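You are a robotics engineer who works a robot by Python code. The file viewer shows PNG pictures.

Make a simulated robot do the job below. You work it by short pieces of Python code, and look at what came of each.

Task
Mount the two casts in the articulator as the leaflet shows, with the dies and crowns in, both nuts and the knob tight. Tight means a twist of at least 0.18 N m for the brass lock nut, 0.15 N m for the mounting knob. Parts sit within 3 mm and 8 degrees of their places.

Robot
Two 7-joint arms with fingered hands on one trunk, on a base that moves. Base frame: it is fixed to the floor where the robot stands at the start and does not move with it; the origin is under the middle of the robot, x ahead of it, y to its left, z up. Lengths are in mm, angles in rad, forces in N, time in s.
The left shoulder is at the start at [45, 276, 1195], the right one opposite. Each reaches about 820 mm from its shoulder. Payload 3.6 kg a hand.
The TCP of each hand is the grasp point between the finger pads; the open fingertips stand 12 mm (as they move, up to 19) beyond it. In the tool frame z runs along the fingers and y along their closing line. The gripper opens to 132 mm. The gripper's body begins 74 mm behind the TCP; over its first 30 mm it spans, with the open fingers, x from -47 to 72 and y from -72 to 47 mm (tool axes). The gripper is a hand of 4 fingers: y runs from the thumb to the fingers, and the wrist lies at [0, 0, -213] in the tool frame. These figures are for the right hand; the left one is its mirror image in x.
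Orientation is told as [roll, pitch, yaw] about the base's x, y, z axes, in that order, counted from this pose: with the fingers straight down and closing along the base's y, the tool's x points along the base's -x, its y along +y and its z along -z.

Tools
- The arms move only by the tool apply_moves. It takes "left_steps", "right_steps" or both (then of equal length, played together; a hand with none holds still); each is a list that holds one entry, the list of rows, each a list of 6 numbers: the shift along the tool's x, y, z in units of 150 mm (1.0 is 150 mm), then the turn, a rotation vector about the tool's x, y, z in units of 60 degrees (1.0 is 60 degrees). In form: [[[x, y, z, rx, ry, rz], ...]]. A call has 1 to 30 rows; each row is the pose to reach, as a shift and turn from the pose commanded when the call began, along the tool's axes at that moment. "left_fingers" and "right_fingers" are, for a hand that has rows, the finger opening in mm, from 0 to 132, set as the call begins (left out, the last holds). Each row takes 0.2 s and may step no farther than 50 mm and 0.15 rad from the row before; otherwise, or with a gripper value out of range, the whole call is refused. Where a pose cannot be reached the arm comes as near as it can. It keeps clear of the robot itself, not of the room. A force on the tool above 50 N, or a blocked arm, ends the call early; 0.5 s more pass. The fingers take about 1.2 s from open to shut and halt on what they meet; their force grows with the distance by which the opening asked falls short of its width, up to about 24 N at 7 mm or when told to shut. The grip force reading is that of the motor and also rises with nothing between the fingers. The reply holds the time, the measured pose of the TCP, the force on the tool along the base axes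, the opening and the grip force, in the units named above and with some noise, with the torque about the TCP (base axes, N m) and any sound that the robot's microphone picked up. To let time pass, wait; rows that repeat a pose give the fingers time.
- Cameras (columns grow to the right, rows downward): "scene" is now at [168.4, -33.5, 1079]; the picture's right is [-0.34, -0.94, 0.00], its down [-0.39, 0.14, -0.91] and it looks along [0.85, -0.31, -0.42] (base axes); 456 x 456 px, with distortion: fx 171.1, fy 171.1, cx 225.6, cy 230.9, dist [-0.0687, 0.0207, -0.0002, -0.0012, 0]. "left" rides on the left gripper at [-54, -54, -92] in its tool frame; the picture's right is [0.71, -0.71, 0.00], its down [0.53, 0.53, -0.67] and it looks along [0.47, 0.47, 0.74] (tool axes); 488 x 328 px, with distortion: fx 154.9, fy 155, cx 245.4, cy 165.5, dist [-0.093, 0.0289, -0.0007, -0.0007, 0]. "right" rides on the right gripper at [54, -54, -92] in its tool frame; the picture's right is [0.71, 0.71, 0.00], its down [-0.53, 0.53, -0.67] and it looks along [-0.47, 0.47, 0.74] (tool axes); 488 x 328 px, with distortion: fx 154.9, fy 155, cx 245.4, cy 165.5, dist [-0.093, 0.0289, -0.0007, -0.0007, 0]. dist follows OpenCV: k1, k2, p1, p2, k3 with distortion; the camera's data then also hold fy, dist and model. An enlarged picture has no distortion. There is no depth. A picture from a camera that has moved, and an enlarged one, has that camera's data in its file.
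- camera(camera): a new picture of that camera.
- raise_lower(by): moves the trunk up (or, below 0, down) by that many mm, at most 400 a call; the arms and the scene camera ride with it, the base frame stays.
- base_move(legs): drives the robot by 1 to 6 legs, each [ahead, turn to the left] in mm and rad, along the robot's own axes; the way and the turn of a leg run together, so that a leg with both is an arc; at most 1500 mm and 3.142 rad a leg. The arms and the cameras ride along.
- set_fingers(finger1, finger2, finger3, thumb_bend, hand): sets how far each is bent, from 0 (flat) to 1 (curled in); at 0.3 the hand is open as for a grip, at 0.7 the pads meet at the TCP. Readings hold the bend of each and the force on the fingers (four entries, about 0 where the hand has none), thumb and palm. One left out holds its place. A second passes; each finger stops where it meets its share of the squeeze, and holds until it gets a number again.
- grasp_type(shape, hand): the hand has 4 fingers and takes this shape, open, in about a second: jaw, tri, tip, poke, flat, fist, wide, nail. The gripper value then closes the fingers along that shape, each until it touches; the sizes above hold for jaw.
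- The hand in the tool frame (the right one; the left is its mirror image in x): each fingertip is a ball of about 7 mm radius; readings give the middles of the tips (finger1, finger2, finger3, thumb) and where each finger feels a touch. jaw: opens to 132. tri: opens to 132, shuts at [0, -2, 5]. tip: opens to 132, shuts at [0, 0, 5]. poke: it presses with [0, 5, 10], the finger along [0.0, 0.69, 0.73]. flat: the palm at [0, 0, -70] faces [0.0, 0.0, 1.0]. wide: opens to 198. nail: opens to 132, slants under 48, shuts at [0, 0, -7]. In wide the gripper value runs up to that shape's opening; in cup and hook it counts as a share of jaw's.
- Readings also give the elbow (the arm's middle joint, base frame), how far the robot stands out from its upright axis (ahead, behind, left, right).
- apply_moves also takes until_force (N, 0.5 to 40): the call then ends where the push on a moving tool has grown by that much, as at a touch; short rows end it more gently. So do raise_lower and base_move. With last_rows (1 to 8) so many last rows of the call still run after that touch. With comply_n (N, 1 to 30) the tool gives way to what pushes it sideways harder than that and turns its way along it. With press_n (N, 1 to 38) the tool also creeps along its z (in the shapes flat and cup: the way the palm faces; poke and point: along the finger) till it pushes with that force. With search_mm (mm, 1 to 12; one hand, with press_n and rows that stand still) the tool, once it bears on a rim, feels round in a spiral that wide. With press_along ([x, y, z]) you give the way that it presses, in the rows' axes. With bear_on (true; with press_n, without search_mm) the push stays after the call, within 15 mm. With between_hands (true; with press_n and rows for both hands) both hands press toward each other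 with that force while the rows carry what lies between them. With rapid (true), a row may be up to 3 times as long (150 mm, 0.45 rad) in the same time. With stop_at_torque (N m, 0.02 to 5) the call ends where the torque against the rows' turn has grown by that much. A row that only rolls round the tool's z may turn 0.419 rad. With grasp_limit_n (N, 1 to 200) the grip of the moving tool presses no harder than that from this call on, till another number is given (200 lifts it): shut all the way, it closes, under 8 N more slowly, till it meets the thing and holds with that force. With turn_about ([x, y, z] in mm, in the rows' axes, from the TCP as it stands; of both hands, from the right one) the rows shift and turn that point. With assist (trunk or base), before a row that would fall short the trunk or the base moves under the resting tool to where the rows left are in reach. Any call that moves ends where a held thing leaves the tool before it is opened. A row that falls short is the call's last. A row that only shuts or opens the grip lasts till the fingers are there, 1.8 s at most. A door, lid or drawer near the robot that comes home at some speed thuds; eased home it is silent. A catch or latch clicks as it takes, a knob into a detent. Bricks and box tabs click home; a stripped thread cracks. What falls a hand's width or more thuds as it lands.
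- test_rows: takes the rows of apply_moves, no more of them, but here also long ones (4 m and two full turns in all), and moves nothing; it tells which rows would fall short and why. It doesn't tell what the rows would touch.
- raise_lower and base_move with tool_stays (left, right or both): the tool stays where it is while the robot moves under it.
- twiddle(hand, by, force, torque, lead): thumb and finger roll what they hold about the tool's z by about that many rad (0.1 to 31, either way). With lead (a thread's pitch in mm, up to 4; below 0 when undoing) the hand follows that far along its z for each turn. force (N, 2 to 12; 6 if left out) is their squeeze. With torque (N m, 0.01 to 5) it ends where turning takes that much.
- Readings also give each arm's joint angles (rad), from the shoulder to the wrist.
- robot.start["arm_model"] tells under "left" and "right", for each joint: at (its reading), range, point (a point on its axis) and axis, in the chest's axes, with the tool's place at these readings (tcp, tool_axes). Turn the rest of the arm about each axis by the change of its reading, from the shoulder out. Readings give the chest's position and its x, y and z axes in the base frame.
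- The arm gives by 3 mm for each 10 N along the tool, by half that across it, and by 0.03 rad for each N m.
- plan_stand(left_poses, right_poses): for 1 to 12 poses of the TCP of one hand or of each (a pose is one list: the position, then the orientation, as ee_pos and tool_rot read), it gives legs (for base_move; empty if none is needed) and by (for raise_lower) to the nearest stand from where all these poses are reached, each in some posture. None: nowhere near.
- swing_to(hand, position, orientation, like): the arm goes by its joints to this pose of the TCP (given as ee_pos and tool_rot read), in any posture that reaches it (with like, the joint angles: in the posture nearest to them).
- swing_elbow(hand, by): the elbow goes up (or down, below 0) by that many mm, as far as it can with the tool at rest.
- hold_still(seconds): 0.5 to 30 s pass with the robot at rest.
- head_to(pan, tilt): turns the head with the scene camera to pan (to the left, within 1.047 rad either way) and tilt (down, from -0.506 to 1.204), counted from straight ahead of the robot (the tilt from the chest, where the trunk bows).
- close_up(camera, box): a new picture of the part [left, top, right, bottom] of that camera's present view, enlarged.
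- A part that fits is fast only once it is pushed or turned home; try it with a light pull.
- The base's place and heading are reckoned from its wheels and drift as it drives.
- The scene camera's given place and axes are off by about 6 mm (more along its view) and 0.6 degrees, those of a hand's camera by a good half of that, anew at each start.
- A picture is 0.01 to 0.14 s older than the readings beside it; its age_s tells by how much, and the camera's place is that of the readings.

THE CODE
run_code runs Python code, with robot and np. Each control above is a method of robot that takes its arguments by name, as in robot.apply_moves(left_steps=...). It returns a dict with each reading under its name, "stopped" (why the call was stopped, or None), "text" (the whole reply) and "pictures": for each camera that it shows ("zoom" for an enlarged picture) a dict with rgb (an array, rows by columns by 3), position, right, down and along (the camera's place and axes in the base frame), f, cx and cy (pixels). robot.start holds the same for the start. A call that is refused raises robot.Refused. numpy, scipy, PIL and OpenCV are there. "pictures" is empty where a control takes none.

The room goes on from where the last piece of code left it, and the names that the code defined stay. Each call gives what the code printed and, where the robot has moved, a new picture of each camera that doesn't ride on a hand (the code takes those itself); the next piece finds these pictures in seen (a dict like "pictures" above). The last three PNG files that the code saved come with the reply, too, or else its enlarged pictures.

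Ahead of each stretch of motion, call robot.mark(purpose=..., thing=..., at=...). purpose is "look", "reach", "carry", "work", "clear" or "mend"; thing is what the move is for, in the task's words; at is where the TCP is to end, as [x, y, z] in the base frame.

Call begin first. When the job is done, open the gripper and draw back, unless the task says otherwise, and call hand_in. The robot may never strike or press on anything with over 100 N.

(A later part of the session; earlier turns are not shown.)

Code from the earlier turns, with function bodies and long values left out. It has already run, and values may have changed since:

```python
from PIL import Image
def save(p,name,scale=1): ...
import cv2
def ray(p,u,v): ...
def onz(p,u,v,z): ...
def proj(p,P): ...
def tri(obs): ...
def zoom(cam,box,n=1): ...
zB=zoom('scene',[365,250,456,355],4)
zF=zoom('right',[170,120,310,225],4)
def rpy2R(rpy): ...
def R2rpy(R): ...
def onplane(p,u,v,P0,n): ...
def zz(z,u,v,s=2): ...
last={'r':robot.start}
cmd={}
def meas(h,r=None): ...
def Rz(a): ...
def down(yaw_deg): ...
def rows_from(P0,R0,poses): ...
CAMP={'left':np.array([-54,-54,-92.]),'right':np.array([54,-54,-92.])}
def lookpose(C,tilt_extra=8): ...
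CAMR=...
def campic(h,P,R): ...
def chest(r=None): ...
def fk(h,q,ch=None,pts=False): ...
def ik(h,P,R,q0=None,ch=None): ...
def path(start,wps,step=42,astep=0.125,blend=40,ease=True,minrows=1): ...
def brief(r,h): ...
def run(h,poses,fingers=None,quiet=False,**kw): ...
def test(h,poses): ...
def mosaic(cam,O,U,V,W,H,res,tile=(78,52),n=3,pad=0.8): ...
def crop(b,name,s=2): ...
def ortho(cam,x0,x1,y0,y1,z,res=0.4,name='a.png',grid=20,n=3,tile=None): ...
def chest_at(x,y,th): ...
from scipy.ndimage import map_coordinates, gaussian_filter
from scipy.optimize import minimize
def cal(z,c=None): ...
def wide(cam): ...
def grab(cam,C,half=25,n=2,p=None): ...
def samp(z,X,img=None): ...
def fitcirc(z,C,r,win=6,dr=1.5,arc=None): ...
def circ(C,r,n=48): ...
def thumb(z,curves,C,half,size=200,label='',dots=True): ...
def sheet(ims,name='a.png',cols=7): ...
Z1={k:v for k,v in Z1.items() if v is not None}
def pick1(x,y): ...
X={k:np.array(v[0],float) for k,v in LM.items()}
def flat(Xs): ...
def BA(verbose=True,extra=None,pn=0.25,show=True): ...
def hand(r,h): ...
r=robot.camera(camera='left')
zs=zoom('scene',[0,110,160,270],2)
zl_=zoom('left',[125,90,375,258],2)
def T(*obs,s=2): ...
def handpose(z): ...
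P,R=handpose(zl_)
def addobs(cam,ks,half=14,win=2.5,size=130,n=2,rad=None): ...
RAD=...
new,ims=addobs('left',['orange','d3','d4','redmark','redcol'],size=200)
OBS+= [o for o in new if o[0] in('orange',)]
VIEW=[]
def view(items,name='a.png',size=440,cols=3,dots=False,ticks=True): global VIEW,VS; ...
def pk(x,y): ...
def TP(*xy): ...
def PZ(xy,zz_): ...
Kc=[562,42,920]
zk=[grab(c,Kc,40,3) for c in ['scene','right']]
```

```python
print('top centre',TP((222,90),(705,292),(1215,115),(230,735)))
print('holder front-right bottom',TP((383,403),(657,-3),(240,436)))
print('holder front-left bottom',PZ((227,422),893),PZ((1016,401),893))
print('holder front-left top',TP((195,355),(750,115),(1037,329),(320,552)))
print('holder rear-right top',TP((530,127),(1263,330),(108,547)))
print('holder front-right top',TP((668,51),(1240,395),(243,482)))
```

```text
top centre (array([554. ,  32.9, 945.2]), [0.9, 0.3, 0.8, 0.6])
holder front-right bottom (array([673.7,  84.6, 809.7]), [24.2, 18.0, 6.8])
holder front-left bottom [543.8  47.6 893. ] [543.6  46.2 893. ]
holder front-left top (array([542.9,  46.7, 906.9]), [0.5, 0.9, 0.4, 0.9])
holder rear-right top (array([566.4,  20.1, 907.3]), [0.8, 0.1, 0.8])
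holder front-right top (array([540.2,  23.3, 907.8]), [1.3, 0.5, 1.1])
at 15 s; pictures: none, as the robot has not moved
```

```python
def grip(h,w,limit=None,**kw):
    if limit: kw['grasp_limit_n']=limit
    r=run(h,[cmd[h]],fingers=w,**kw); hand(r,h); return r
def nowpose(h): return handpose(wide(h))
r=run('left',path(cmd['left'],[([494.3,50.6,910.3],down(-85))],step=14),fingers=42); hand(r,'left')
print(nowpose('left')[0])
if not r['stopped'] and abs(r['left_wrist_force'][2])<2:
    r=grip('left',0,10); print(r['text'][:700]); print(nowpose('left')[0])
z1=grab('left',[494,51,905],35); z2=grab('scene',[494,51,905],35)
view([(z1,[494,51,905],32,[circ(X['orange'],15,16)]),(z2,[494,51,905],32,[circ(X['orange'],15,16)])],dots=True)
```

```text
t=16.1 left P=[495.6  50.5 910.8] rpy=[ -0.2   0.1 -85.2] F=[0.6, -0.5, -0.3] T=[0.01, 0.0, -0.01] open=41.1 grip=0.1 q=[1.39, 0.72, -1.38, 1.99, -1.69, 1.45, -1.38] stopped=None
   left joints allow a turn about the tool's z of: [1.571, -4.538]
tips [[-26.8, 0.0, 5.6], [0.3, 27.1, 4.7], [27.6, 0.8, 4.7], [-0.1, -27.7, 5.6]] forces [0.1, 0.1, 0.0, 0.0, 0.0, 0.0] {}
[494.3  50.7 910.1]
t=17.6 left P=[495.4  50.8 910.9] rpy=[ -0.2   0.1 -85.2] F=[-0.2, 0.3, 0.0] T=[0.0, -0.01, 0.01] open=23.2 grip=10.0 q=[1.39, 0.72, -1.38, 1.99, -1.69, 1.45, -1.38] stopped=None
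   left joints allow a turn about the tool's z of: [1.571, -4.538]
tips [[-17.8, 0.4, 4.4], [-0.5, 19.9, 5.1], [19.1, 0.4, 4.9], [-0.5, -17.2, 5.0]] forces [9.4, 10.0, 9.5, 0.0, 10.5, 0.0] {'left_touch': [[-15.0, -0.3, 5.2], [0.2, 15.7, 4.8], [14.4, 0.7, 4.7], [-0.2, -13.6, 5.0]]}
time_s: 17.6
left_ee_pos: [495.4, 50.8, 910.9]
left_tool_rot: [-0.003, 0.002, -1.487]
left_wrist_force: [-0.2, 0.3, 0.0]
left_mean force: [-0.03, 0.35, 0.21]
left_torque: [0.0, -0.01, 0.01]
left_opening: 23.2
left_finger_force: 10.0
left_shape: jaw
left_bend: [0.63, 0.62, 0.63, 0.63]
left_finger forces: [9.4, 10.0, 9.5, 0.0, 10.5, 0.0]
left_fingertips: [[-17.8, 0.4, 4.4], [-0.5, 19.9, 5.1], [19.1, 0.4, 4.9], [-0.5, -17.2, 5.0]]
left_touch: [[-15.0, -0.3, 5.2], [0.2, 15.7, 4.8], [14.4, 0.7, 4.7], [-0.2, -13.6, 5.0]]
left_joint angles: [1.386, 0.717, -1.375, 1.99, -1.691, 1.449, -1.377]
left_elbow: [498.9, 337.6, 1162.6]
right_ee_pos: [427.1, -278.4, 1165.2]
right_tool_rot: [0.0, 0.002, -0.133
[494.2  50.9 910.1]
at 18 s; pictures: scene, a.png
```

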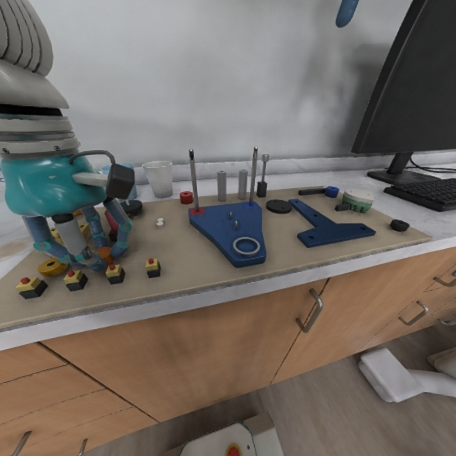

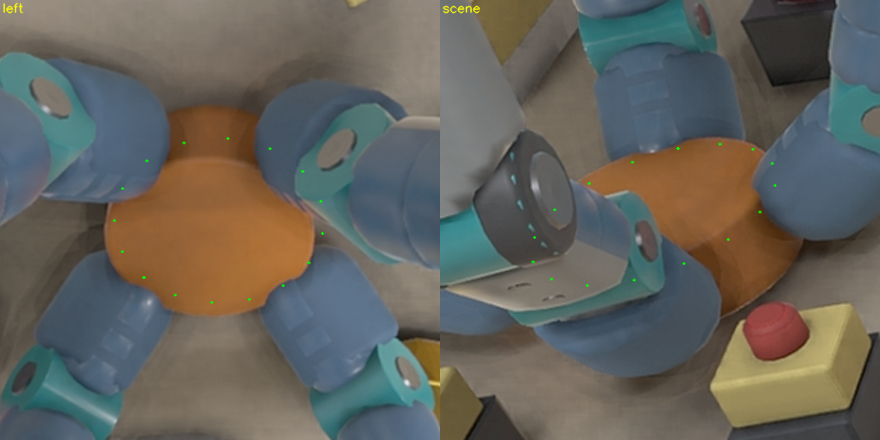

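```python
C,rr,s=fitcirc(cal(z1),X['orange'],15,win=3,dr=0.5); C2,rr2,s2=fitcirc(cal(z2),X['orange'],15,win=3,dr=0.5)
Cq,e=tri([(cal(z1),*proj(cal(z1),C)[0]),(cal(z2),*proj(cal(z2),C2)[0])]); P,R=handpose(z1); off=R.T@(Cq-P); print(C,rr,C2,rr2,Cq,e,'in hand',off)
def run2(pl,pr,fl=None,fr=None,**kw):
    n=max(len(pl),len(pr)); pl=pl+[pl[-1]]*(n-len(pl)); pr=pr+[pr[-1]]*(n-len(pr))
    a={'left_steps':[rows_from(*cmd['left'],pl)],'right_steps':[rows_from(*cmd['right'],pr)]}
    if fl is not None: a['left_fingers']=float(fl)
    if fr is not None: a['right_fingers']=float(fr)
    r=robot.apply_moves(**a,**kw); last['r']=r
    for h,pp in(('left',pl),('right',pr)):
        cmd[h]=nowpose(h) if r['stopped'] else (np.array(pp[-1][0],float),pp[-1][1]); brief(r,h)
    return r
cmd['right']=nowpose('right'); print(cmd['right'][0])
Rl=down(-85); tgt=np.r_[X['ring'][:2],0]-np.r_[(Rl@off)[:2],0]
pl=path(cmd['left'],[([494.3,50.6,965],Rl),([tgt[0],tgt[1],965],Rl),([tgt[0],tgt[1],938],Rl)],step=30,blend=22)
pr=path(cmd['right'],[([544,-285,1065],down(-70))],step=30)
print(len(pl),test('left',pl),len(pr),test('right',pr))
robot.mark(purpose='carry',thing='orange incisal table',at=[float(tgt[0]),float(tgt[1]),924.5])
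r=run2(pl,pr); hand(r,'left')
Cr=X['ring']+[0,0,8]; zl1=grab('left',Cr,32); zs1=grab('scene',Cr,32); zr1=grab('right',Cr,32)
P,R=handpose(zl1); Co=P+R@off; print(P,Co)
cv=[circ(X['ring'],18.5,24),circ(Co,15,24),circ(Co-[0,0,14],15,24)]
view([(z,Cr,32,cv) for z in (zl1,zs1,zr1) if z],dots=True)
```

```text
[496.9  52.  906.8] 15.143397599183597 [496.4  50.8 906.8] 14.311234161144409 [496.8  51.5 906.7] [0.5, 0.5] in hand [0.3 2.7 3.4]
[ 426.4 -279.5 1165.8]
11 every row is in reach 11 every row is in reach
t=21.1 left P=[ 430.2 -141.6  938.7] rpy=[ -0.2   0.1 -85.2] F=[-0.2, 0.4, 0.4] T=[0.01, 0.03, -0.03] open=23.1 grip=10.5 q=[1.61, 0.12, -1.35, 1.53, -1.6, 1.49, -1.21] stopped=None
   left joints allow a turn about the tool's z of: [1.745, -4.189]
   right joints allow a turn about the tool's z of: [2.443, -3.491]
t=21.1 right P=[ 543.7 -285.2 1068.3] rpy=[ -0.1  -0.2 -69.7] F=[-0.6, 0.1, 1.3] T=[0.01, 0.02, 0.0] open=132.0 grip=0.0 q=[1.56, 1.03, -1.2, 1.74, 1.76, -1.67, 0.56] stopped=None
   left joints allow a turn about the tool's z of: [1.745, -4.189]
   right joints allow a turn about the tool's z of: [2.443, -3.491]
tips [[-17.8, 0.4, 4.4], [-0.5, 19.9, 5.1], [17.9, -0.2, 5.2], [-0.5, -17.2, 5.0]] forces [9.4, 10.2, 9.3, 0.1, 9.3, 0.0] {'left_touch': [[-15.1, -0.3, 5.0], [-0.4, 16.0, 4.6], [13.9, -0.8, 4.9], [0.3, -12.5, 4.8]]}
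[ 430.2 -141.9  937.1] [ 432.8 -141.4  933.6]
at 21 s; pictures: scene, a.png
```

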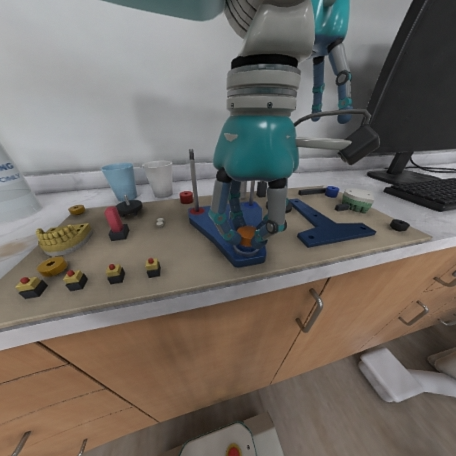

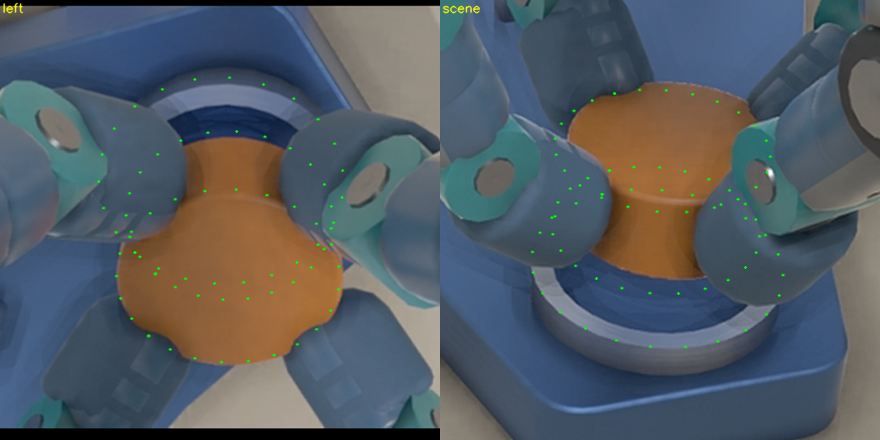

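```python
RAD.update(knob=13,redhole=4,bluehole=4)
newL,imsL=addobs('left',['ring','redmark','bluemark','armA','armC','redcol'],size=160)
newR,imsR=addobs('right',['armA','armB','armC','lp1','lp2','bluemark','redmark','redcol','bluecol','uc1','uc2','sl1','sl2','ring'],size=160)
sheet(imsL+imsR,cols=9)
for c in ['left','right']: save(wide(c),c+'.png',2)
```

```text
left ring [0.4 1.9 0. ] 19.1 0.81
left redmark [0.4 1.3 0. ] 14.84 0.63
left bluemark [-0.3  1.6  0. ] 14.51 0.89
left armA [0.1 1.6 0. ] 4.84 1.27
left redcol [0.2 3.6 0. ] 13.28 0.49
right armB [-1.  1.  0.] 4.91 2.27
right armC [-0.6  1.1  0. ] 4.21 1.81
right lp1 [-1.   1.4  0. ] 3.05 1.42
right lp2 [-0.   1.1  0. ] 3.03 1.78
right bluemark [-0.1  1.5  0. ] 14.69 0.98
right redmark [-0.1  2.1  0. ] 14.66 1.89
right redcol [0.4 2.  0. ] 15.1 1.72
right bluecol [-0.1  1.3  0. ] 14.53 0.9
right uc1 [ 1.  -2.8  0. ] 0.0 1.12
right uc2 [-0.7  0.8  0. ] 3.01 2.63
right sl1 [ 0.5 -4.3  0. ] 2.25 0.55
right sl2 [0.3 1.4 0. ] 4.52 1.9
at 21 s; pictures: a.png, left.png, right.png
```

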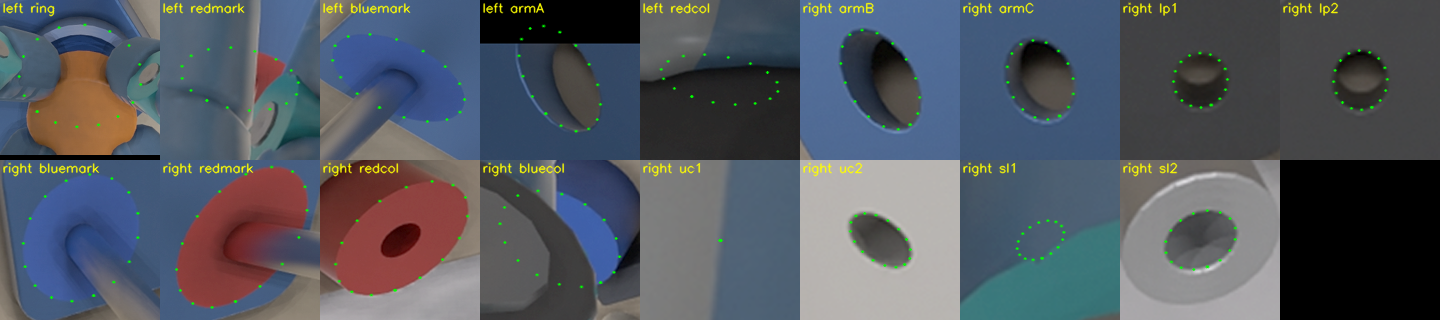

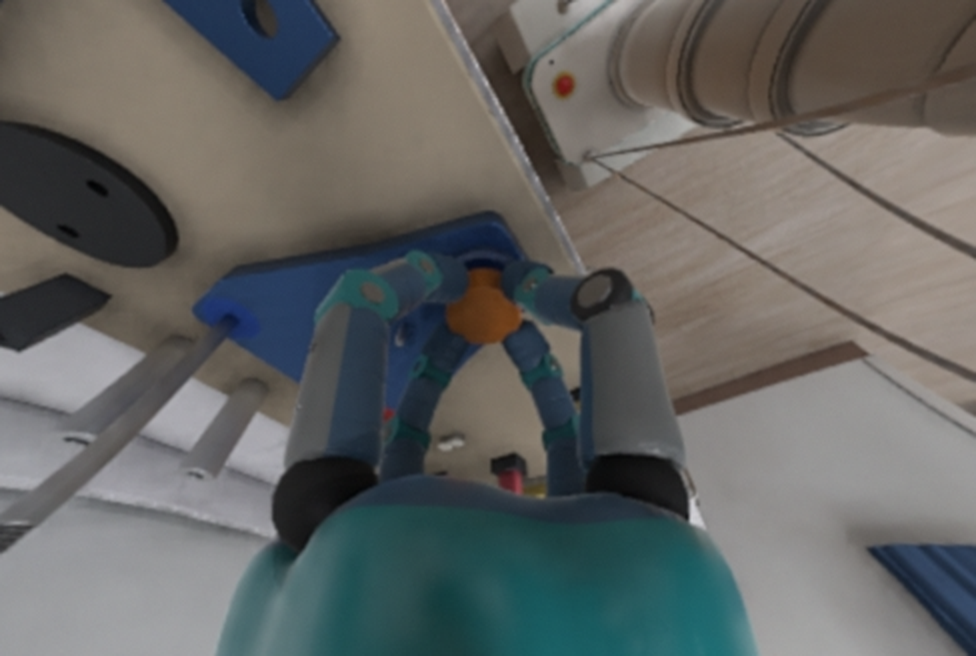

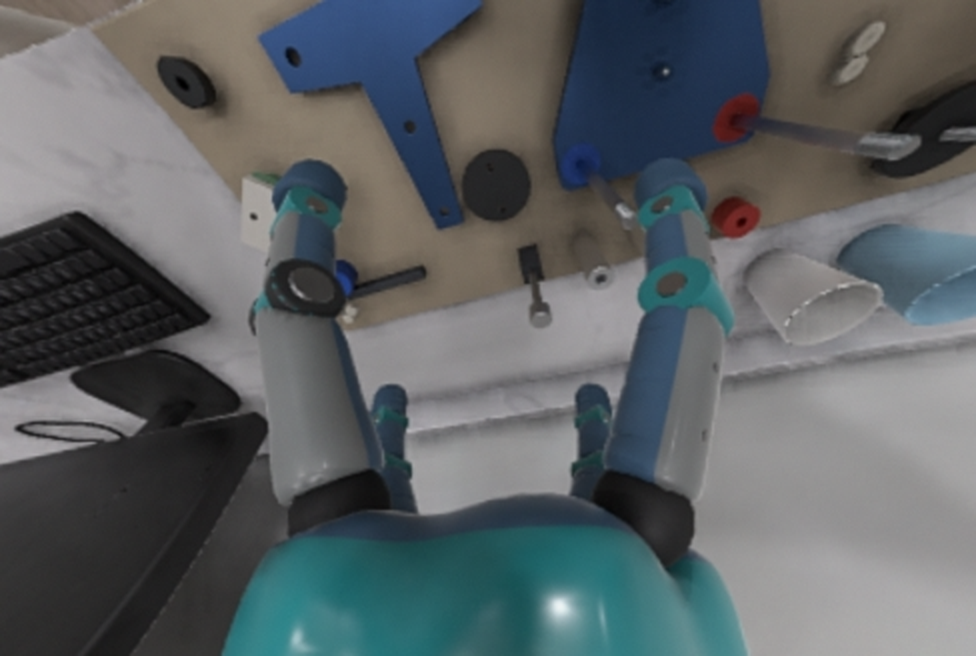

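```python
OBS+=[o for o in newL if o[0] in('bluemark','armA')]+[o for o in newR if o[0] in('armB','armC','lp1','lp2','bluemark','redmark','redcol','uc2','sl2')]
OBS=[o for o in OBS if not(o[0] in('sl1','sl2') and o[5]==0)]
BA(extra=flat)
def jointfit(zs,model,p0,steps,levels=(2.5,1.2,0.7),verbose=True):
    "model(p,k)-> list of Nx3 polylines for picture k; maximises the edge strength across them"
    zc=[cal(z) for z in zs]; p=np.array(p0,float); steps=np.array(steps,float)
    for lv in levels:
        G=[]
        for z in zc:
            im=np.sqrt(gaussian_filter(z['rgb'].astype(np.float32),(lv,lv,0))+4); G.append((np.gradient(im,axis=1)*lv,np.gradient(im,axis=0)*lv))
        def sc(d):
            q=p+d*steps; tot=0
            for k,z in enumerate(zc):
                vals=[]
                for cv in model(q,k):
                    uv=proj(z,cv); m=(uv[1:]+uv[:-1])/2; t=uv[1:]-uv[:-1]; t/=np.linalg.norm(t,axis=1)[:,None]+1e-9
                    mx,my=m[:,0].astype(np.float32)[None],m[:,1].astype(np.float32)[None]
                    g=np.stack([map_coordinates(G[k][0][...,c],[my[0],mx[0]],order=1)*(-t[:,1])+map_coordinates(G[k][1][...,c],[my[0],mx[0]],order=1)*t[:,0] for c in range(3)],1)
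                    vals.append(np.sqrt(np.linalg.norm(g,axis=1)+0.01))
                tot+=np.concatenate(vals).mean()
            return -tot
        o=minimize(sc,np.zeros(len(p)),method='Nelder-Mead',options=dict(initial_simplex=np.vstack([np.zeros(len(p)),np.eye(len(p))*lv/3]),xatol=0.02,fatol=1e-5,maxfev=700)); p=p+o.x*steps
    if verbose: print('fit',np.round(p,2).tolist(),round(-o.fun/len(zs),3))
    return p
def arc(C,r,a0,a1,n=24): t=np.radians(np.linspace(a0,a1,n)); return np.array(C,float)+r*np.stack([np.cos(t),np.sin(t),0*t],1)
def bear(z,C): d=cal(z)['position']-np.array(C); return np.degrees(np.arctan2(d[1],d[0]))
zs_=[zl1,zs1]; bs=[bear(z,Co) for z in zs_]
mo=lambda p,k:[circ(p[:3],p[3]-0.3,60),arc(p[:3]-[0,0,p[4]],p[3]-0.3,bs[k]-25,bs[k]+25)]
P,R=handpose(zl1); po=jointfit(zs_,mo,[*(P+R@off+[0,0,1]),15,12],[1,1,1,.3,1])
mr=lambda p,k:[arc(p[:3],p[3],bs[k]-(35,70)[k],bs[k]+(35,70)[k]),arc(p[:3],p[4],bs[k]-(35,70)[k],bs[k]+(35,70)[k])]
pr_=jointfit(zs_,mr,[*X['ring'],18.5,15.6],[1,1,1,.3,.3])
view([(z,Cr,28,mo(po,k)+mr(pr_,k)) for k,z in enumerate(zs_)],dots=True,size=500)
```

```text
scene [-0.1 -1.4 -3.2  0.4 -1.  -0.9] +- [0.6 1.4 0.9 0.5 0.4 0.3]
left [ 0.3  1.3 -3.2 -0.5  0.9  0.6] +- [0.6 1.1 1.3 0.6 0.5 0.4]
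right [-0.1 -1.3 -4.4  0.3 -0.8  0.7] +- [0.6 1.1 1.2 0.4 0.4 0.4]
drift [-1.1  1.7 -1.5] median 0.42 bad [('orange', 'scene', 1, 3.9), ('nutN', 'left', 1, 3.6), ('postB', 'right', 1, 4.3), ('d1', 'scene', 0, 2.7)]
{'armA': [424.9, -255.7, 902.6], 'armB': [410.1, -365.1, 902.6], 'armC': [477.3, -318.5, 902.6], 'bluecol': [554.0, -453.8, 915.1], 'bluemark': [552.2, -213.7, 909.2], 'd1': [464.8, 116.1, 918.4], 'd2': [459.1, 71.6, 918.4], 'd3': [452.8, 26.9, 918.6], 'd4': [446.7, -17.8, 918.5], 'knob': [390.0, -440.0, 908.4], 'lp1': [560.7, -282.6, 903.0], 'lp2': [527.0, -277.9, 902.4], 'nutF': [680.5, 130.4, 908.8], 'nutN': [496.7, 108.7, 908.7], 'orange': [494.5, 50.6, 908.5], 'postB': [552.1, -213.8, 1019.9], 'postR': [567.0, -104.5, 1019.9], 'redcol': [649.1, -98.8, 915.1], 'redmark': [567.0, -104.4, 909.2], 'ring': [434.1, -142.3, 913.7], 'sl1': [622.9, -176.6, 963.5], 'sl2': [621.2, -228.1, 961.6], 'stud': [639.3, 21.8, 934.4], 'uc1': [499.3, -438.6, 928.9], 'uc2': [471.6, -458.3, 929.0]}
fit [432.46, -142.31, 937.03, 15.04, 12.95] 0.768
fit [433.74, -142.0, 913.46, 18.0, 14.72] 1.12
at 21 s; pictures: a.png
```

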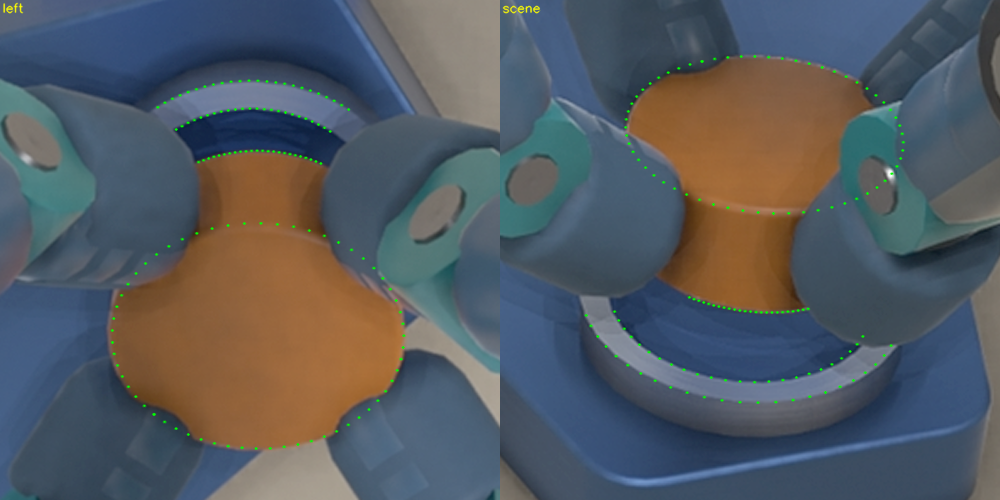

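```python
def lower(h,dxy,dz,force=4,first=None,step=3,R=None,**kw):
    "shift by dxy (from the pose now) within the first part of the way down, then straight down till the touch"
    P,R0=nowpose(h); R=R0 if R is None else R; first=dz*0.35 if first is None else first
    Pc=cmd[h][0]; d=np.r_[dxy,0]
    pp=[(Pc+d-[0,0,first],R)]+[(Pc+d-[0,0,z],R) for z in np.linspace(first,dz,max(2,int(np.ceil((dz-first)/step))+1))[1:]]
    r=run(h,pp,until_force=force,**kw); 
    Pn,Rn=nowpose(h)
    if r['stopped']: cmd[h]=(Pn,Rn)
    print('moved',Pn-P,'now',Pn); return r
print(cmd['left'][0],nowpose('left')[0])
r=lower('left',[1.2,0.0],16,force=4,R=cmd['left'][1]); hand(r,'left')
zl1=grab('left',Cr,32); zs1=grab('scene',Cr,32); zs_=[zl1,zs1]; P,R=handpose(zl1)
po=jointfit(zs_,mo,[434,-142.2,P[2],15,12.8],[1,1,1,.3,1])
view([(z,Cr-[0,0,5],28,mo(po,k)) for k,z in enumerate(zs_)],dots=True,size=450)
```

```text
[ 430.8 -143.1  938. ] [ 430.2 -141.9  937.1]
t=22.8 left P=[ 431.6 -142.   925.1] rpy=[ -0.2   0.1 -85.2] F=[0.2, 2.7, 0.7] T=[0.03, -0.05, -0.01] open=23.2 grip=9.8 q=[1.59, 0.11, -1.37, 1.52, -1.62, 1.48, -1.22] stopped=stopped in row 5 (left hand): the force on the tool changed by as much as was asked; the commanded pose now lies on the row's line, as far along as the tool got
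   left joints allow a turn about the tool's z of: [1.745, -4.189]
   stopped in row 5 (left hand): the force on the tool changed by as much as was asked; the commanded pose now lies on the row's line, as far along as the tool got
moved [  2.2   0.1 -11.6] now [ 432.4 -141.8  925.4]
tips [[-17.8, 0.4, 4.4], [-0.5, 19.9, 5.1], [18.6, 0.4, 5.3], [-0.5, -17.2, 5.0]] forces [8.7, 11.0, 9.8, 0.0, 9.4, 0.0] {'left_touch': [[-15.5, 0.2, 4.9], [-0.1, 15.5, 5.0], [15.0, 0.0, 4.9], [0.5, -12.2, 5.2]]}
fit [433.63, -141.54, 926.57, 13.95, 13.73] 0.619
at 23 s; pictures: scene, a.png
```

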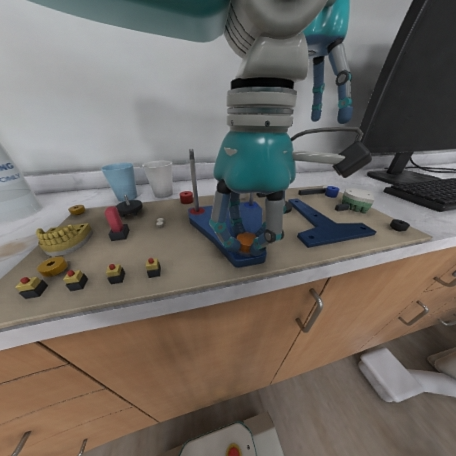

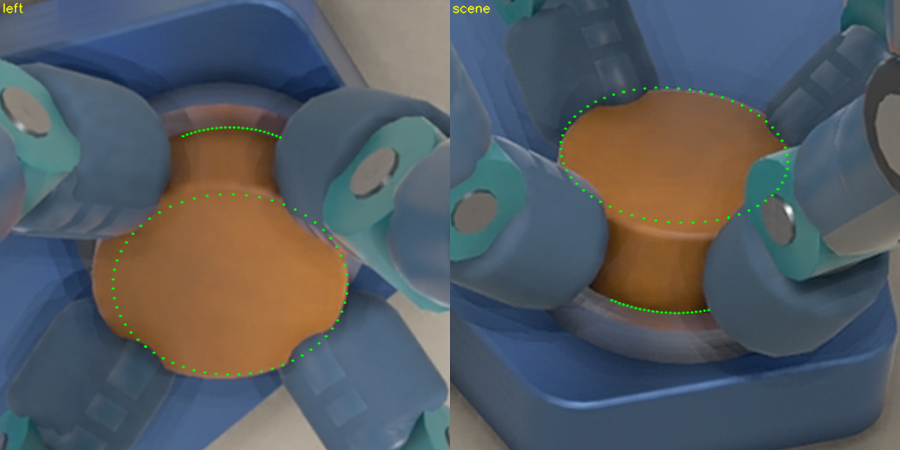

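```python
cmd['left']=(cmd['left'][0],down(-85))
r=lower('left',[-0.3,0.4],5,force=7,first=1.5,step=2,R=down(-85)); hand(r,'left')
zl1=grab('left',Cr,32); zs1=grab('scene',Cr,32); zs_=[zl1,zs1]; P,R=handpose(zl1)
view([(z,Cr-[0,0,5],28,[circ([434,-142.2,909.2+12.5],15,30)]) for k,z in enumerate(zs_)],dots=True,size=450)
```

```text
t=24.1 left P=[ 432.2 -142.8  925. ] rpy=[ -0.1   0.1 -85.2] F=[1.1, 2.3, 2.7] T=[0.0, -0.06, 0.05] open=23.4 grip=9.8 q=[1.59, 0.11, -1.38, 1.52, -1.62, 1.47, -1.22] stopped=stopped in row 3 (left hand): the force on the tool changed by as much as was asked; the commanded pose now lies on the row's line, as far along as the tool got
   left joints allow a turn about the tool's z of: [1.745, -4.189]
   stopped in row 3 (left hand): the force on the tool changed by as much as was asked; the commanded pose now lies on the row's line, as far along as the tool got
moved [-0.5 -0.8 -1.2] now [ 431.9 -142.6  924.2]
tips [[-17.8, 0.4, 4.4], [-0.5, 19.9, 5.1], [18.6, 0.4, 5.3], [-0.5, -17.2, 5.0]] forces [10.6, 12.9, 10.1, 0.0, 9.4, 0.0] {'left_touch': [[-14.7, -0.7, 6.5], [-0.5, 15.3, 5.9], [14.9, 0.1, 5.4], [0.1, -13.0, 5.3]]}
at 24 s; pictures: scene, a.png
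```

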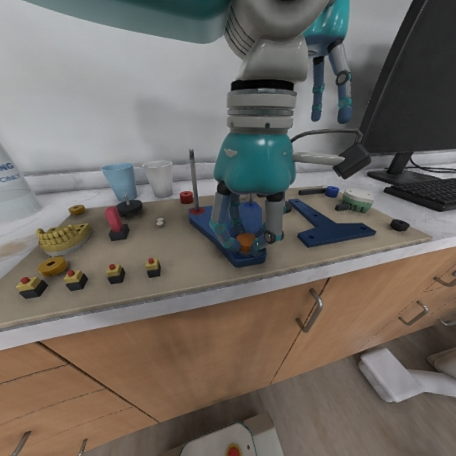

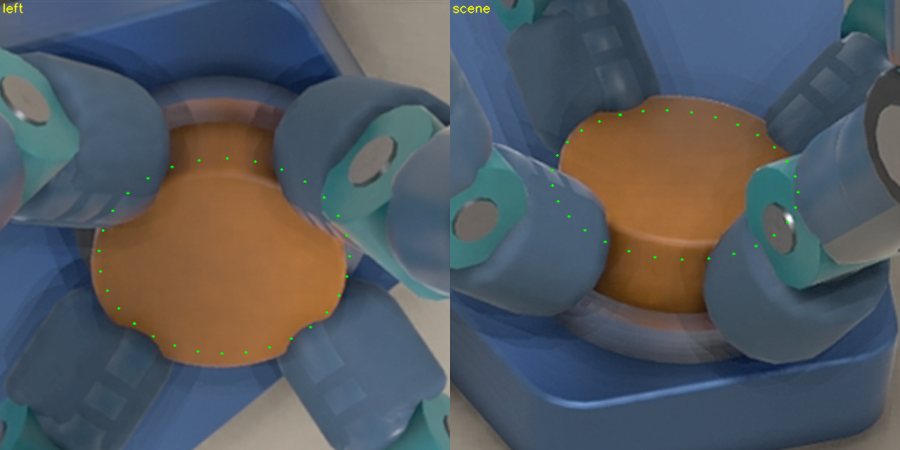

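```python
robot.mark(purpose='clear',thing='orange incisal table',at=[432,-142,965])
P=cmd['left'][0]; Rl=down(-85)
r=run('left',[(P+[0,0.5,0.6],Rl),(P+[0,0.5,1],Rl),(P+[0,0.5,3],Rl),(P+[0,0.5,14],Rl),(P+[0,0.5,32],Rl),(P+[0,0.5,40],Rl)],fingers=50); hand(r,'left')
zl1=grab('left',Cr,28); zs1=grab('scene',Cr,28); zs_=[zl1,zs1]; bs=[bear(z,Cr) for z in zs_]
po=jointfit(zs_,lambda p,k:[circ(p[:3],14.7,60)],[434,-142.2,921.7],[1,1,1])
pr_=jointfit(zs_,lambda p,k:[arc(p[:3],18.5,bs[k]-100,bs[k]+100)],X['ring'],[1,1,1])
view([(z,Cr-[0,0,5],28,[circ(po,14.7,30),circ(pr_,18.5,30)]) for k,z in enumerate(zs_)],dots=True,size=450)
```

```text
t=25.7 left P=[ 431.8 -143.8  962.5] rpy=[ -0.3  -0.4 -84.7] F=[-0.1, 0.3, 0.1] T=[0.03, -0.01, 0.0] open=47.8 grip=0.0 q=[1.64, 0.14, -1.31, 1.54, -1.57, 1.52, -1.2] stopped=None
   left joints allow a turn about the tool's z of: [1.745, -4.189]
tips [[-30.4, 0.0, 5.3], [0.2, 31.6, 4.6], [32.3, 0.1, 5.0], [-0.3, -31.9, 5.9]] forces [0.0, 0.1, 0.1, 0.0, 0.1, 0.0] {}
fit [434.57, -141.84, 922.75] 0.617
fit [434.07, -142.55, 913.43] 0.832
at 26 s; pictures: scene, a.png
```

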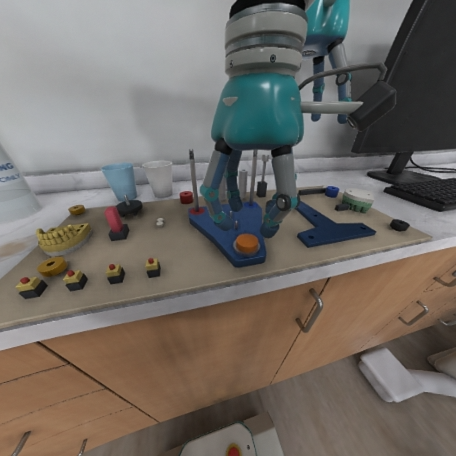

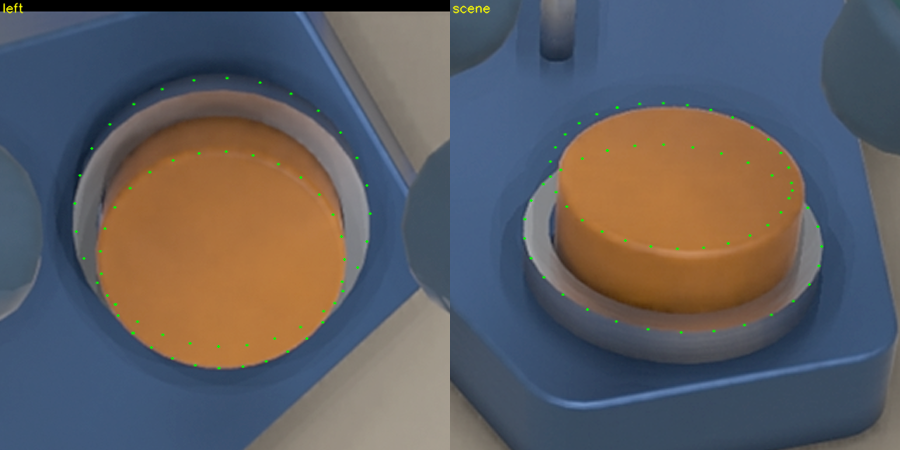

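```python
print(zs1['position'],Z1['scene','ring']['position'],np.round(zs1['along'],4).tolist(),np.round(Z1['scene','ring']['along'],4).tolist())
print(handpose(zl1)[0],np.degrees(R2rpy(handpose(zl1)[1])),zl1['age_s'],cmd['left'][0])
for k,z in enumerate(zs_):
    Cg,rg,_=fitcirc(cal(z),X['ring'],18.5,win=2,dr=0.3,arc=(bs[k]-100,bs[k]+100))
    Cd,rd,_=fitcirc(cal(z),[434,-142.2,921.7],14.7,win=3,dr=0.3); print(z['cam'],Cg,rg,Cd,rd)
z=grab('left',Cr,28); print(z['position'],zl1['position'])
```

```text
[ 274.4  -48.1 1060.7] [ 274.3  -48.  1061.2] [0.7651, -0.3073, -0.5658] [0.7652, -0.3072, -0.5657]
[ 432.4 -142.2  962.9] [ -0.2  -0.4 -84.8] 0.033 [ 431.9 -142.1  964.2]
left [ 435.2 -141.5  913.7] 18.679432761619832 [ 435.1 -141.6  921.7] 15.033953211997385
scene [ 433.9 -142.5  913.7] 18.580659919363466 [ 434.2 -143.2  921.7] 15.113887718662237
[ 383.8 -200.2 1055.5] [ 383.8 -200.2 1055.5]
at 26 s; pictures: 471_zoom.png, 472_zoom.png
```

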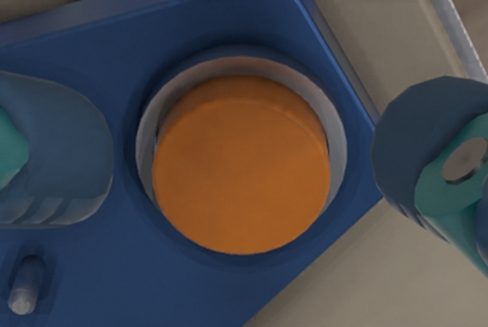

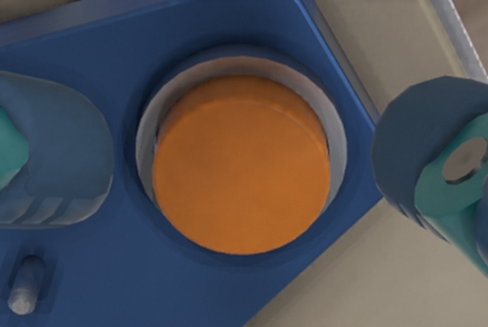

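```python
def ortho2(zs,x0,x1,y0,y1,z,res=0.15,grid=10,curves=[]):
    xs,ys=np.meshgrid(np.arange(x1,x0,-res),np.arange(y1,y0,-res),indexing='ij'); Xg=np.stack([xs,ys,np.full_like(xs,z)],-1)
    acc=np.zeros(xs.shape+(3,)); wt=np.zeros(xs.shape)
    for q in zs:
        hh,ww=q['rgb'].shape[:2]; m=proj(cal(q),Xg.reshape(-1,3)).reshape(xs.shape+(2,)).astype(np.float32)
        w=np.clip(np.minimum(np.minimum(m[...,0],ww-1-m[...,0]),np.minimum(m[...,1],hh-1-m[...,1])),0,30)
        acc+=cv2.remap(q['rgb'],m[...,0],m[...,1],cv2.INTER_CUBIC)*w[...,None]; wt+=w
    A=(255*((acc/np.maximum(wt,1e-6)[...,None]).clip(0,255)/255)**0.75).astype(np.uint8)
    for cv in curves: cv2.polylines(A,[np.int32(np.stack([(y1-cv[:,1])/res,(x1-cv[:,0])/res],1)*16)],False,(0,255,0),1,cv2.LINE_AA,4)
    for x in range(int(np.ceil(x0/grid))*grid,int(x1)+1,grid):
        for y in range(int(np.ceil(y0/grid))*grid,int(y1)+1,grid): cv2.circle(A,(int(round((y1-y)/res)),int(round((x1-x)/res))),1,(0,255,255),-1)
        cv2.putText(A,str(x),(1,int((x1-x)/res)+4),0,0.36,(255,255,0),1,cv2.LINE_AA)
    for y in range(int(np.ceil(y0/grid))*grid,int(y1)+1,grid): cv2.putText(A,str(y),(int((y1-y)/res)-14,10),0,0.36,(255,255,0),1,cv2.LINE_AA)
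    return A
zr=[grab('right',c,45) for c in [(540,-285,902),(600,-290,902),(500,-310,902),(570,-230,902),(510,-240,902),(560,-330,902)]]
Image.fromarray(ortho2(zr,480,650,-360,-190,902.6,res=0.2)).save('a.png')
Pn=[620,-275,950]; zp=[grab('right',Pn,70),grab('scene',Pn,70)]
Dw=[505,-152,915]; zd=[grab('right',[520,-154,915],30),grab('scene',Dw,30),grab('left',Dw,35)]
view([(zp[0],Pn,70),(zp[1],Pn,70),(grab('scene',[544,-280,900],35),[544,-280,900],35)]+[(z,Dw,35) for z in zd],name='b.png')
```

```text
at 26 s; pictures: a.png, b.png
```

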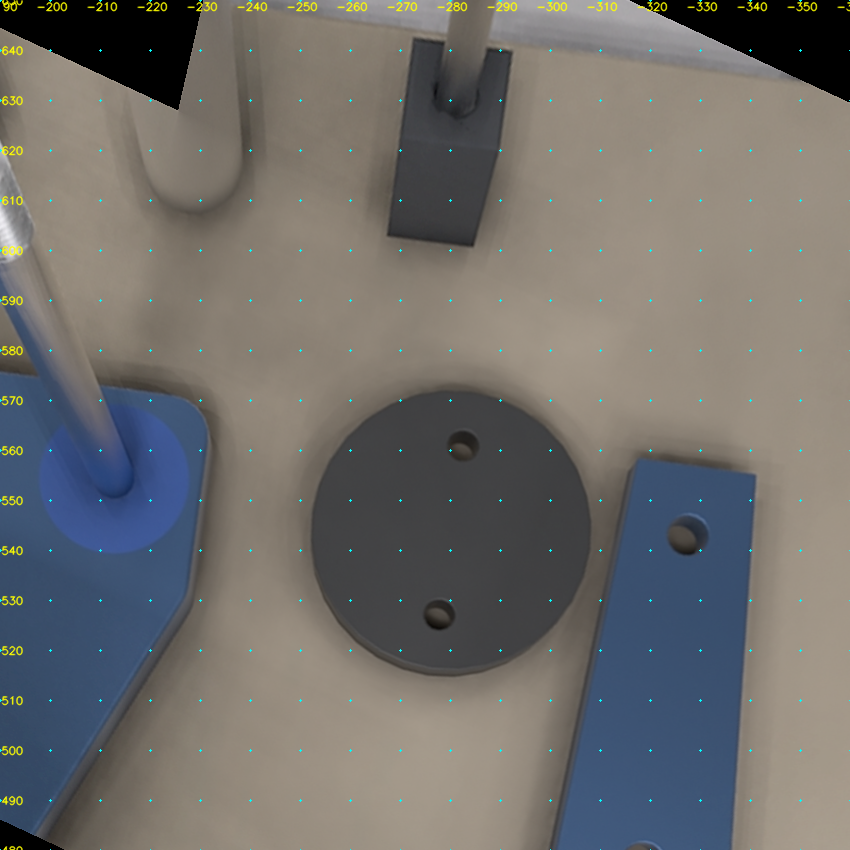

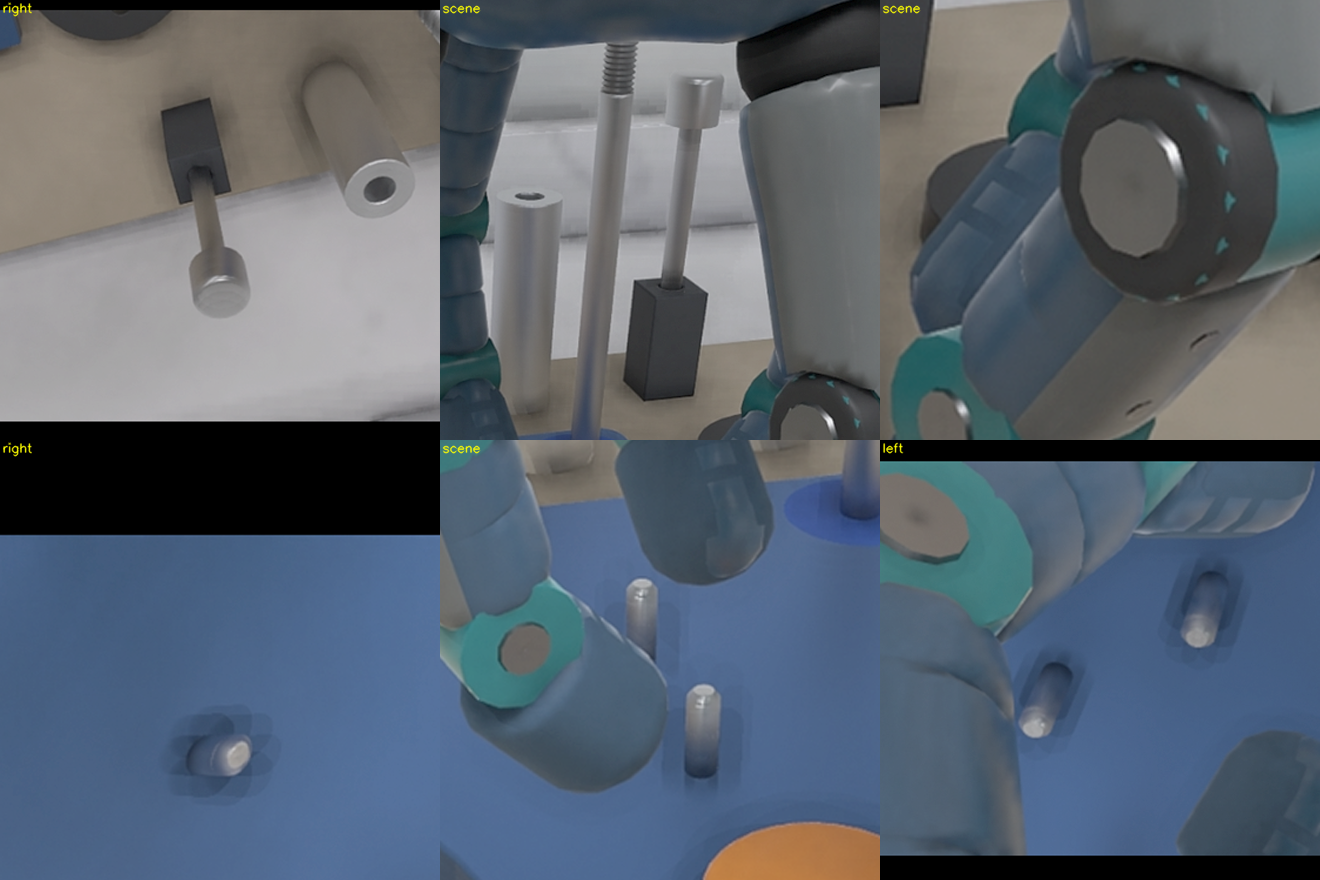

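```python
print('dowel rear',TP((238,751),(642,584),(1035,727)),TP((238,751),(642,584)))
print('dowel front',TP((704,690),(1199,637)))
print('pin top',TP((221,297),(698,78)))
print('holder front bottom',TP((162,111),(694,396)),TP((210,99),(645,400)))
print('holder front top',TP((168,162),(708,293)),TP((222,149),(653,298)))
X['dwR']=TP((238,751),(642,584))[0]; X['dwF']=TP((704,690),(1199,637))[0]
for k,xy in [('dwR',(238,751)),('dwR',(642,584)),('dwR',(1035,727)),('dwF',(704,690)),('dwF',(1199,637)),('pintop',(221,297)),('pintop',(698,78))]: OBS.append((k,*pk(*xy),1.0,1))
X['pintop']=TP((221,297),(698,78))[0]
def flat2(Xs): return np.r_[flat(Xs),(Xs['dwR'][2]-Xs['dwF'][2])/0.15,(Xs['lp1'][2]-Xs['lp2'][2])/0.15,(Xs['sl1'][2]-Xs['sl2'][2])/0.15]
BA(extra=flat2,pn=0.4)
```

```text
dowel rear (array([ 516.3, -153.3,  923.2]), [0.1, 0.5, 0.5]) (array([ 516.2, -153.3,  922.9]), [0.2, 0.2])
dowel front (array([ 482.5, -148.6,  923.4]), [0.6, 0.6])
pin top (array([ 614. , -278.2,  992.7]), [0.3, 0.3])
holder front bottom (array([ 604.3, -285.5,  895.1]), [0.6, 0.6]) (array([ 607.1, -268.2,  895.3]), [0.6, 0.6])
holder front top (array([ 604.7, -285.7,  930. ]), [0.4, 0.4]) (array([ 608.2, -267.9,  929.4]), [0.1, 0.1])
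scene [-0.1 -1.  -2.5  0.3 -1.  -0.9] +- [0.8 1.5 1.1 0.5 0.5 0.4]
left [ 0.2  0.6 -2.4 -0.3  0.8  0.5] +- [0.8 1.2 1.5 0.7 0.6 0.5]
right [-0.1 -1.5 -3.7  0.4 -0.8  0.6] +- [0.7 1.2 1.4 0.5 0.5 0.5]
drift [-0.9  2.2 -1.5] median 0.34 bad [('orange', 'scene', 1, 3.6), ('nutN', 'left', 1, 2.8), ('sl1', 'right', 1, 3.7), ('postB', 'right', 1, 4.0), ('d1', 'scene', 0, 3.0)]
{'armA': [425.1, -255.8, 901.8], 'armB': [410.2, -365.3, 901.8], 'armC': [477.4, -318.7, 901.8], 'bluecol': [554.3, -454.1, 914.1], 'bluemark': [552.3, -213.9, 908.3], 'd1': [464.9, 115.8, 917.6], 'd2': [459.2, 71.4, 917.6], 'd3': [452.9, 26.7, 917.8], 'd4': [446.9, -17.9, 917.6], 'dwF': [482.8, -148.7, 922.4], 'dwR': [516.5, -153.3, 922.4], 'knob': [390.0, -439.7, 907.8], 'lp1': [561.0, -282.8, 901.9], 'lp2': [527.1, -278.0, 901.9], 'nutF': [680.4, 130.1, 907.9], 'nutN': [496.8, 108.5, 907.8], 'orange': [494.6, 50.4, 907.7], 'pintop': [614.4, -278.1, 992.1], 'postB': [552.3, -213.9, 1019.0], 'postR': [567.1, -104.6, 1019.0], 'redcol': [649.2, -99.0, 914.1], 'redmark': [567.1, -104.6, 908.3], 'ring': [434.3, -142.4, 912.9], 'sl1': [624.2, -177.1, 961.6], 'sl2': [620.7, -228.3, 961.5], 'stud': [639.4, 21.6, 933.5], 'uc1': [499.6, -438.8, 928.0], 'uc2': [471.8, -458.6, 928.1]}
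at 26 s; pictures: none, as the robot has not moved
```

```python
Cp=(X['lp1']+X['lp2'])/2; Rr=down(-56)
pl=path(cmd['left'],[([445,-90,1030],down(-90)),([552,128,1030],down(-97.7))],step=40)
pr=path(cmd['right'],[([Cp[0],Cp[1],1040],Rr),([Cp[0],Cp[1],1040],Rr)][:1],step=5,minrows=len(pl)-2)
print(len(pl),test('left',pl),len(pr),test('right',pr))
robot.mark(purpose='reach',thing='lower mounting plate',at=[float(Cp[0]),float(Cp[1]),906])
pr=pr+path(pr[-1],[([Cp[0],Cp[1],926],Rr)],step=25)
r=run2(pl,pr+[pr[-1]],fl=100,fr=61); hand(r,'right')
zr1=grab('right',Cp+[0,0,5],52); zs1=grab('scene',Cp+[0,0,5],52); P,R=handpose(zr1); print(P,np.degrees(R2rpy(R)))
tips=[P+R@np.array(t) for t in r['right_fingertips']]
cv=[circ(Cp,28,40)]+[circ([t[0],t[1],901.9],7,12) for t in tips]
view([(z,Cp+[0,0,5],52,cv) for z in (zr1,zs1)],dots=True,size=560)
print(fitcirc(cal(zr1),X['lp1'],3,win=2,dr=0.2)[0]-X['lp1'],fitcirc(cal(zr1),X['lp2'],3,win=2,dr=0.2)[0]-X['lp2'])
```

```text
10 every row is in reach 8 every row is in reach
t=29.3 left P=[ 550.9  129.3 1027.7] rpy=[ -0.3  -0.3 -97.7] F=[0.1, 0.0, -0.3] T=[-0.01, 0.01, -0.03] open=96.7 grip=0.0 q=[1.45, 1.0, -1.13, 1.95, -1.45, 1.65, -1.88] stopped=None
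   left joints allow a turn about the tool's z of: [1.047, -4.887]
   right joints allow a turn about the tool's z of: [2.618, -3.316]
t=29.3 right P=[ 543.2 -279.4  928.6] rpy=[ -0.1  -0.2 -56. ] F=[-0.1, 0.5, -0.9] T=[0.03, 0.02, -0.01] open=60.6 grip=0.1 q=[1.34, 0.96, -1.3, 1.77, 1.53, -1.45, 0.35] stopped=None
   left joints allow a turn about the tool's z of: [1.047, -4.887]
   right joints allow a turn about the tool's z of: [2.618, -3.316]
tips [[37.2, -0.1, 5.3], [0.6, 36.9, 4.9], [-36.7, -0.9, 4.4], [0.1, -36.9, 5.3]] forces [0.0, 0.1, 0.0, 0.0, 0.0, 0.0] {}
[ 544.3 -278.4  928.1] [  0.   -0.3 -55.9]
[1.5 1.5 0. ] [1.2 1.5 0. ]
at 29 s; pictures: scene, a.png
```

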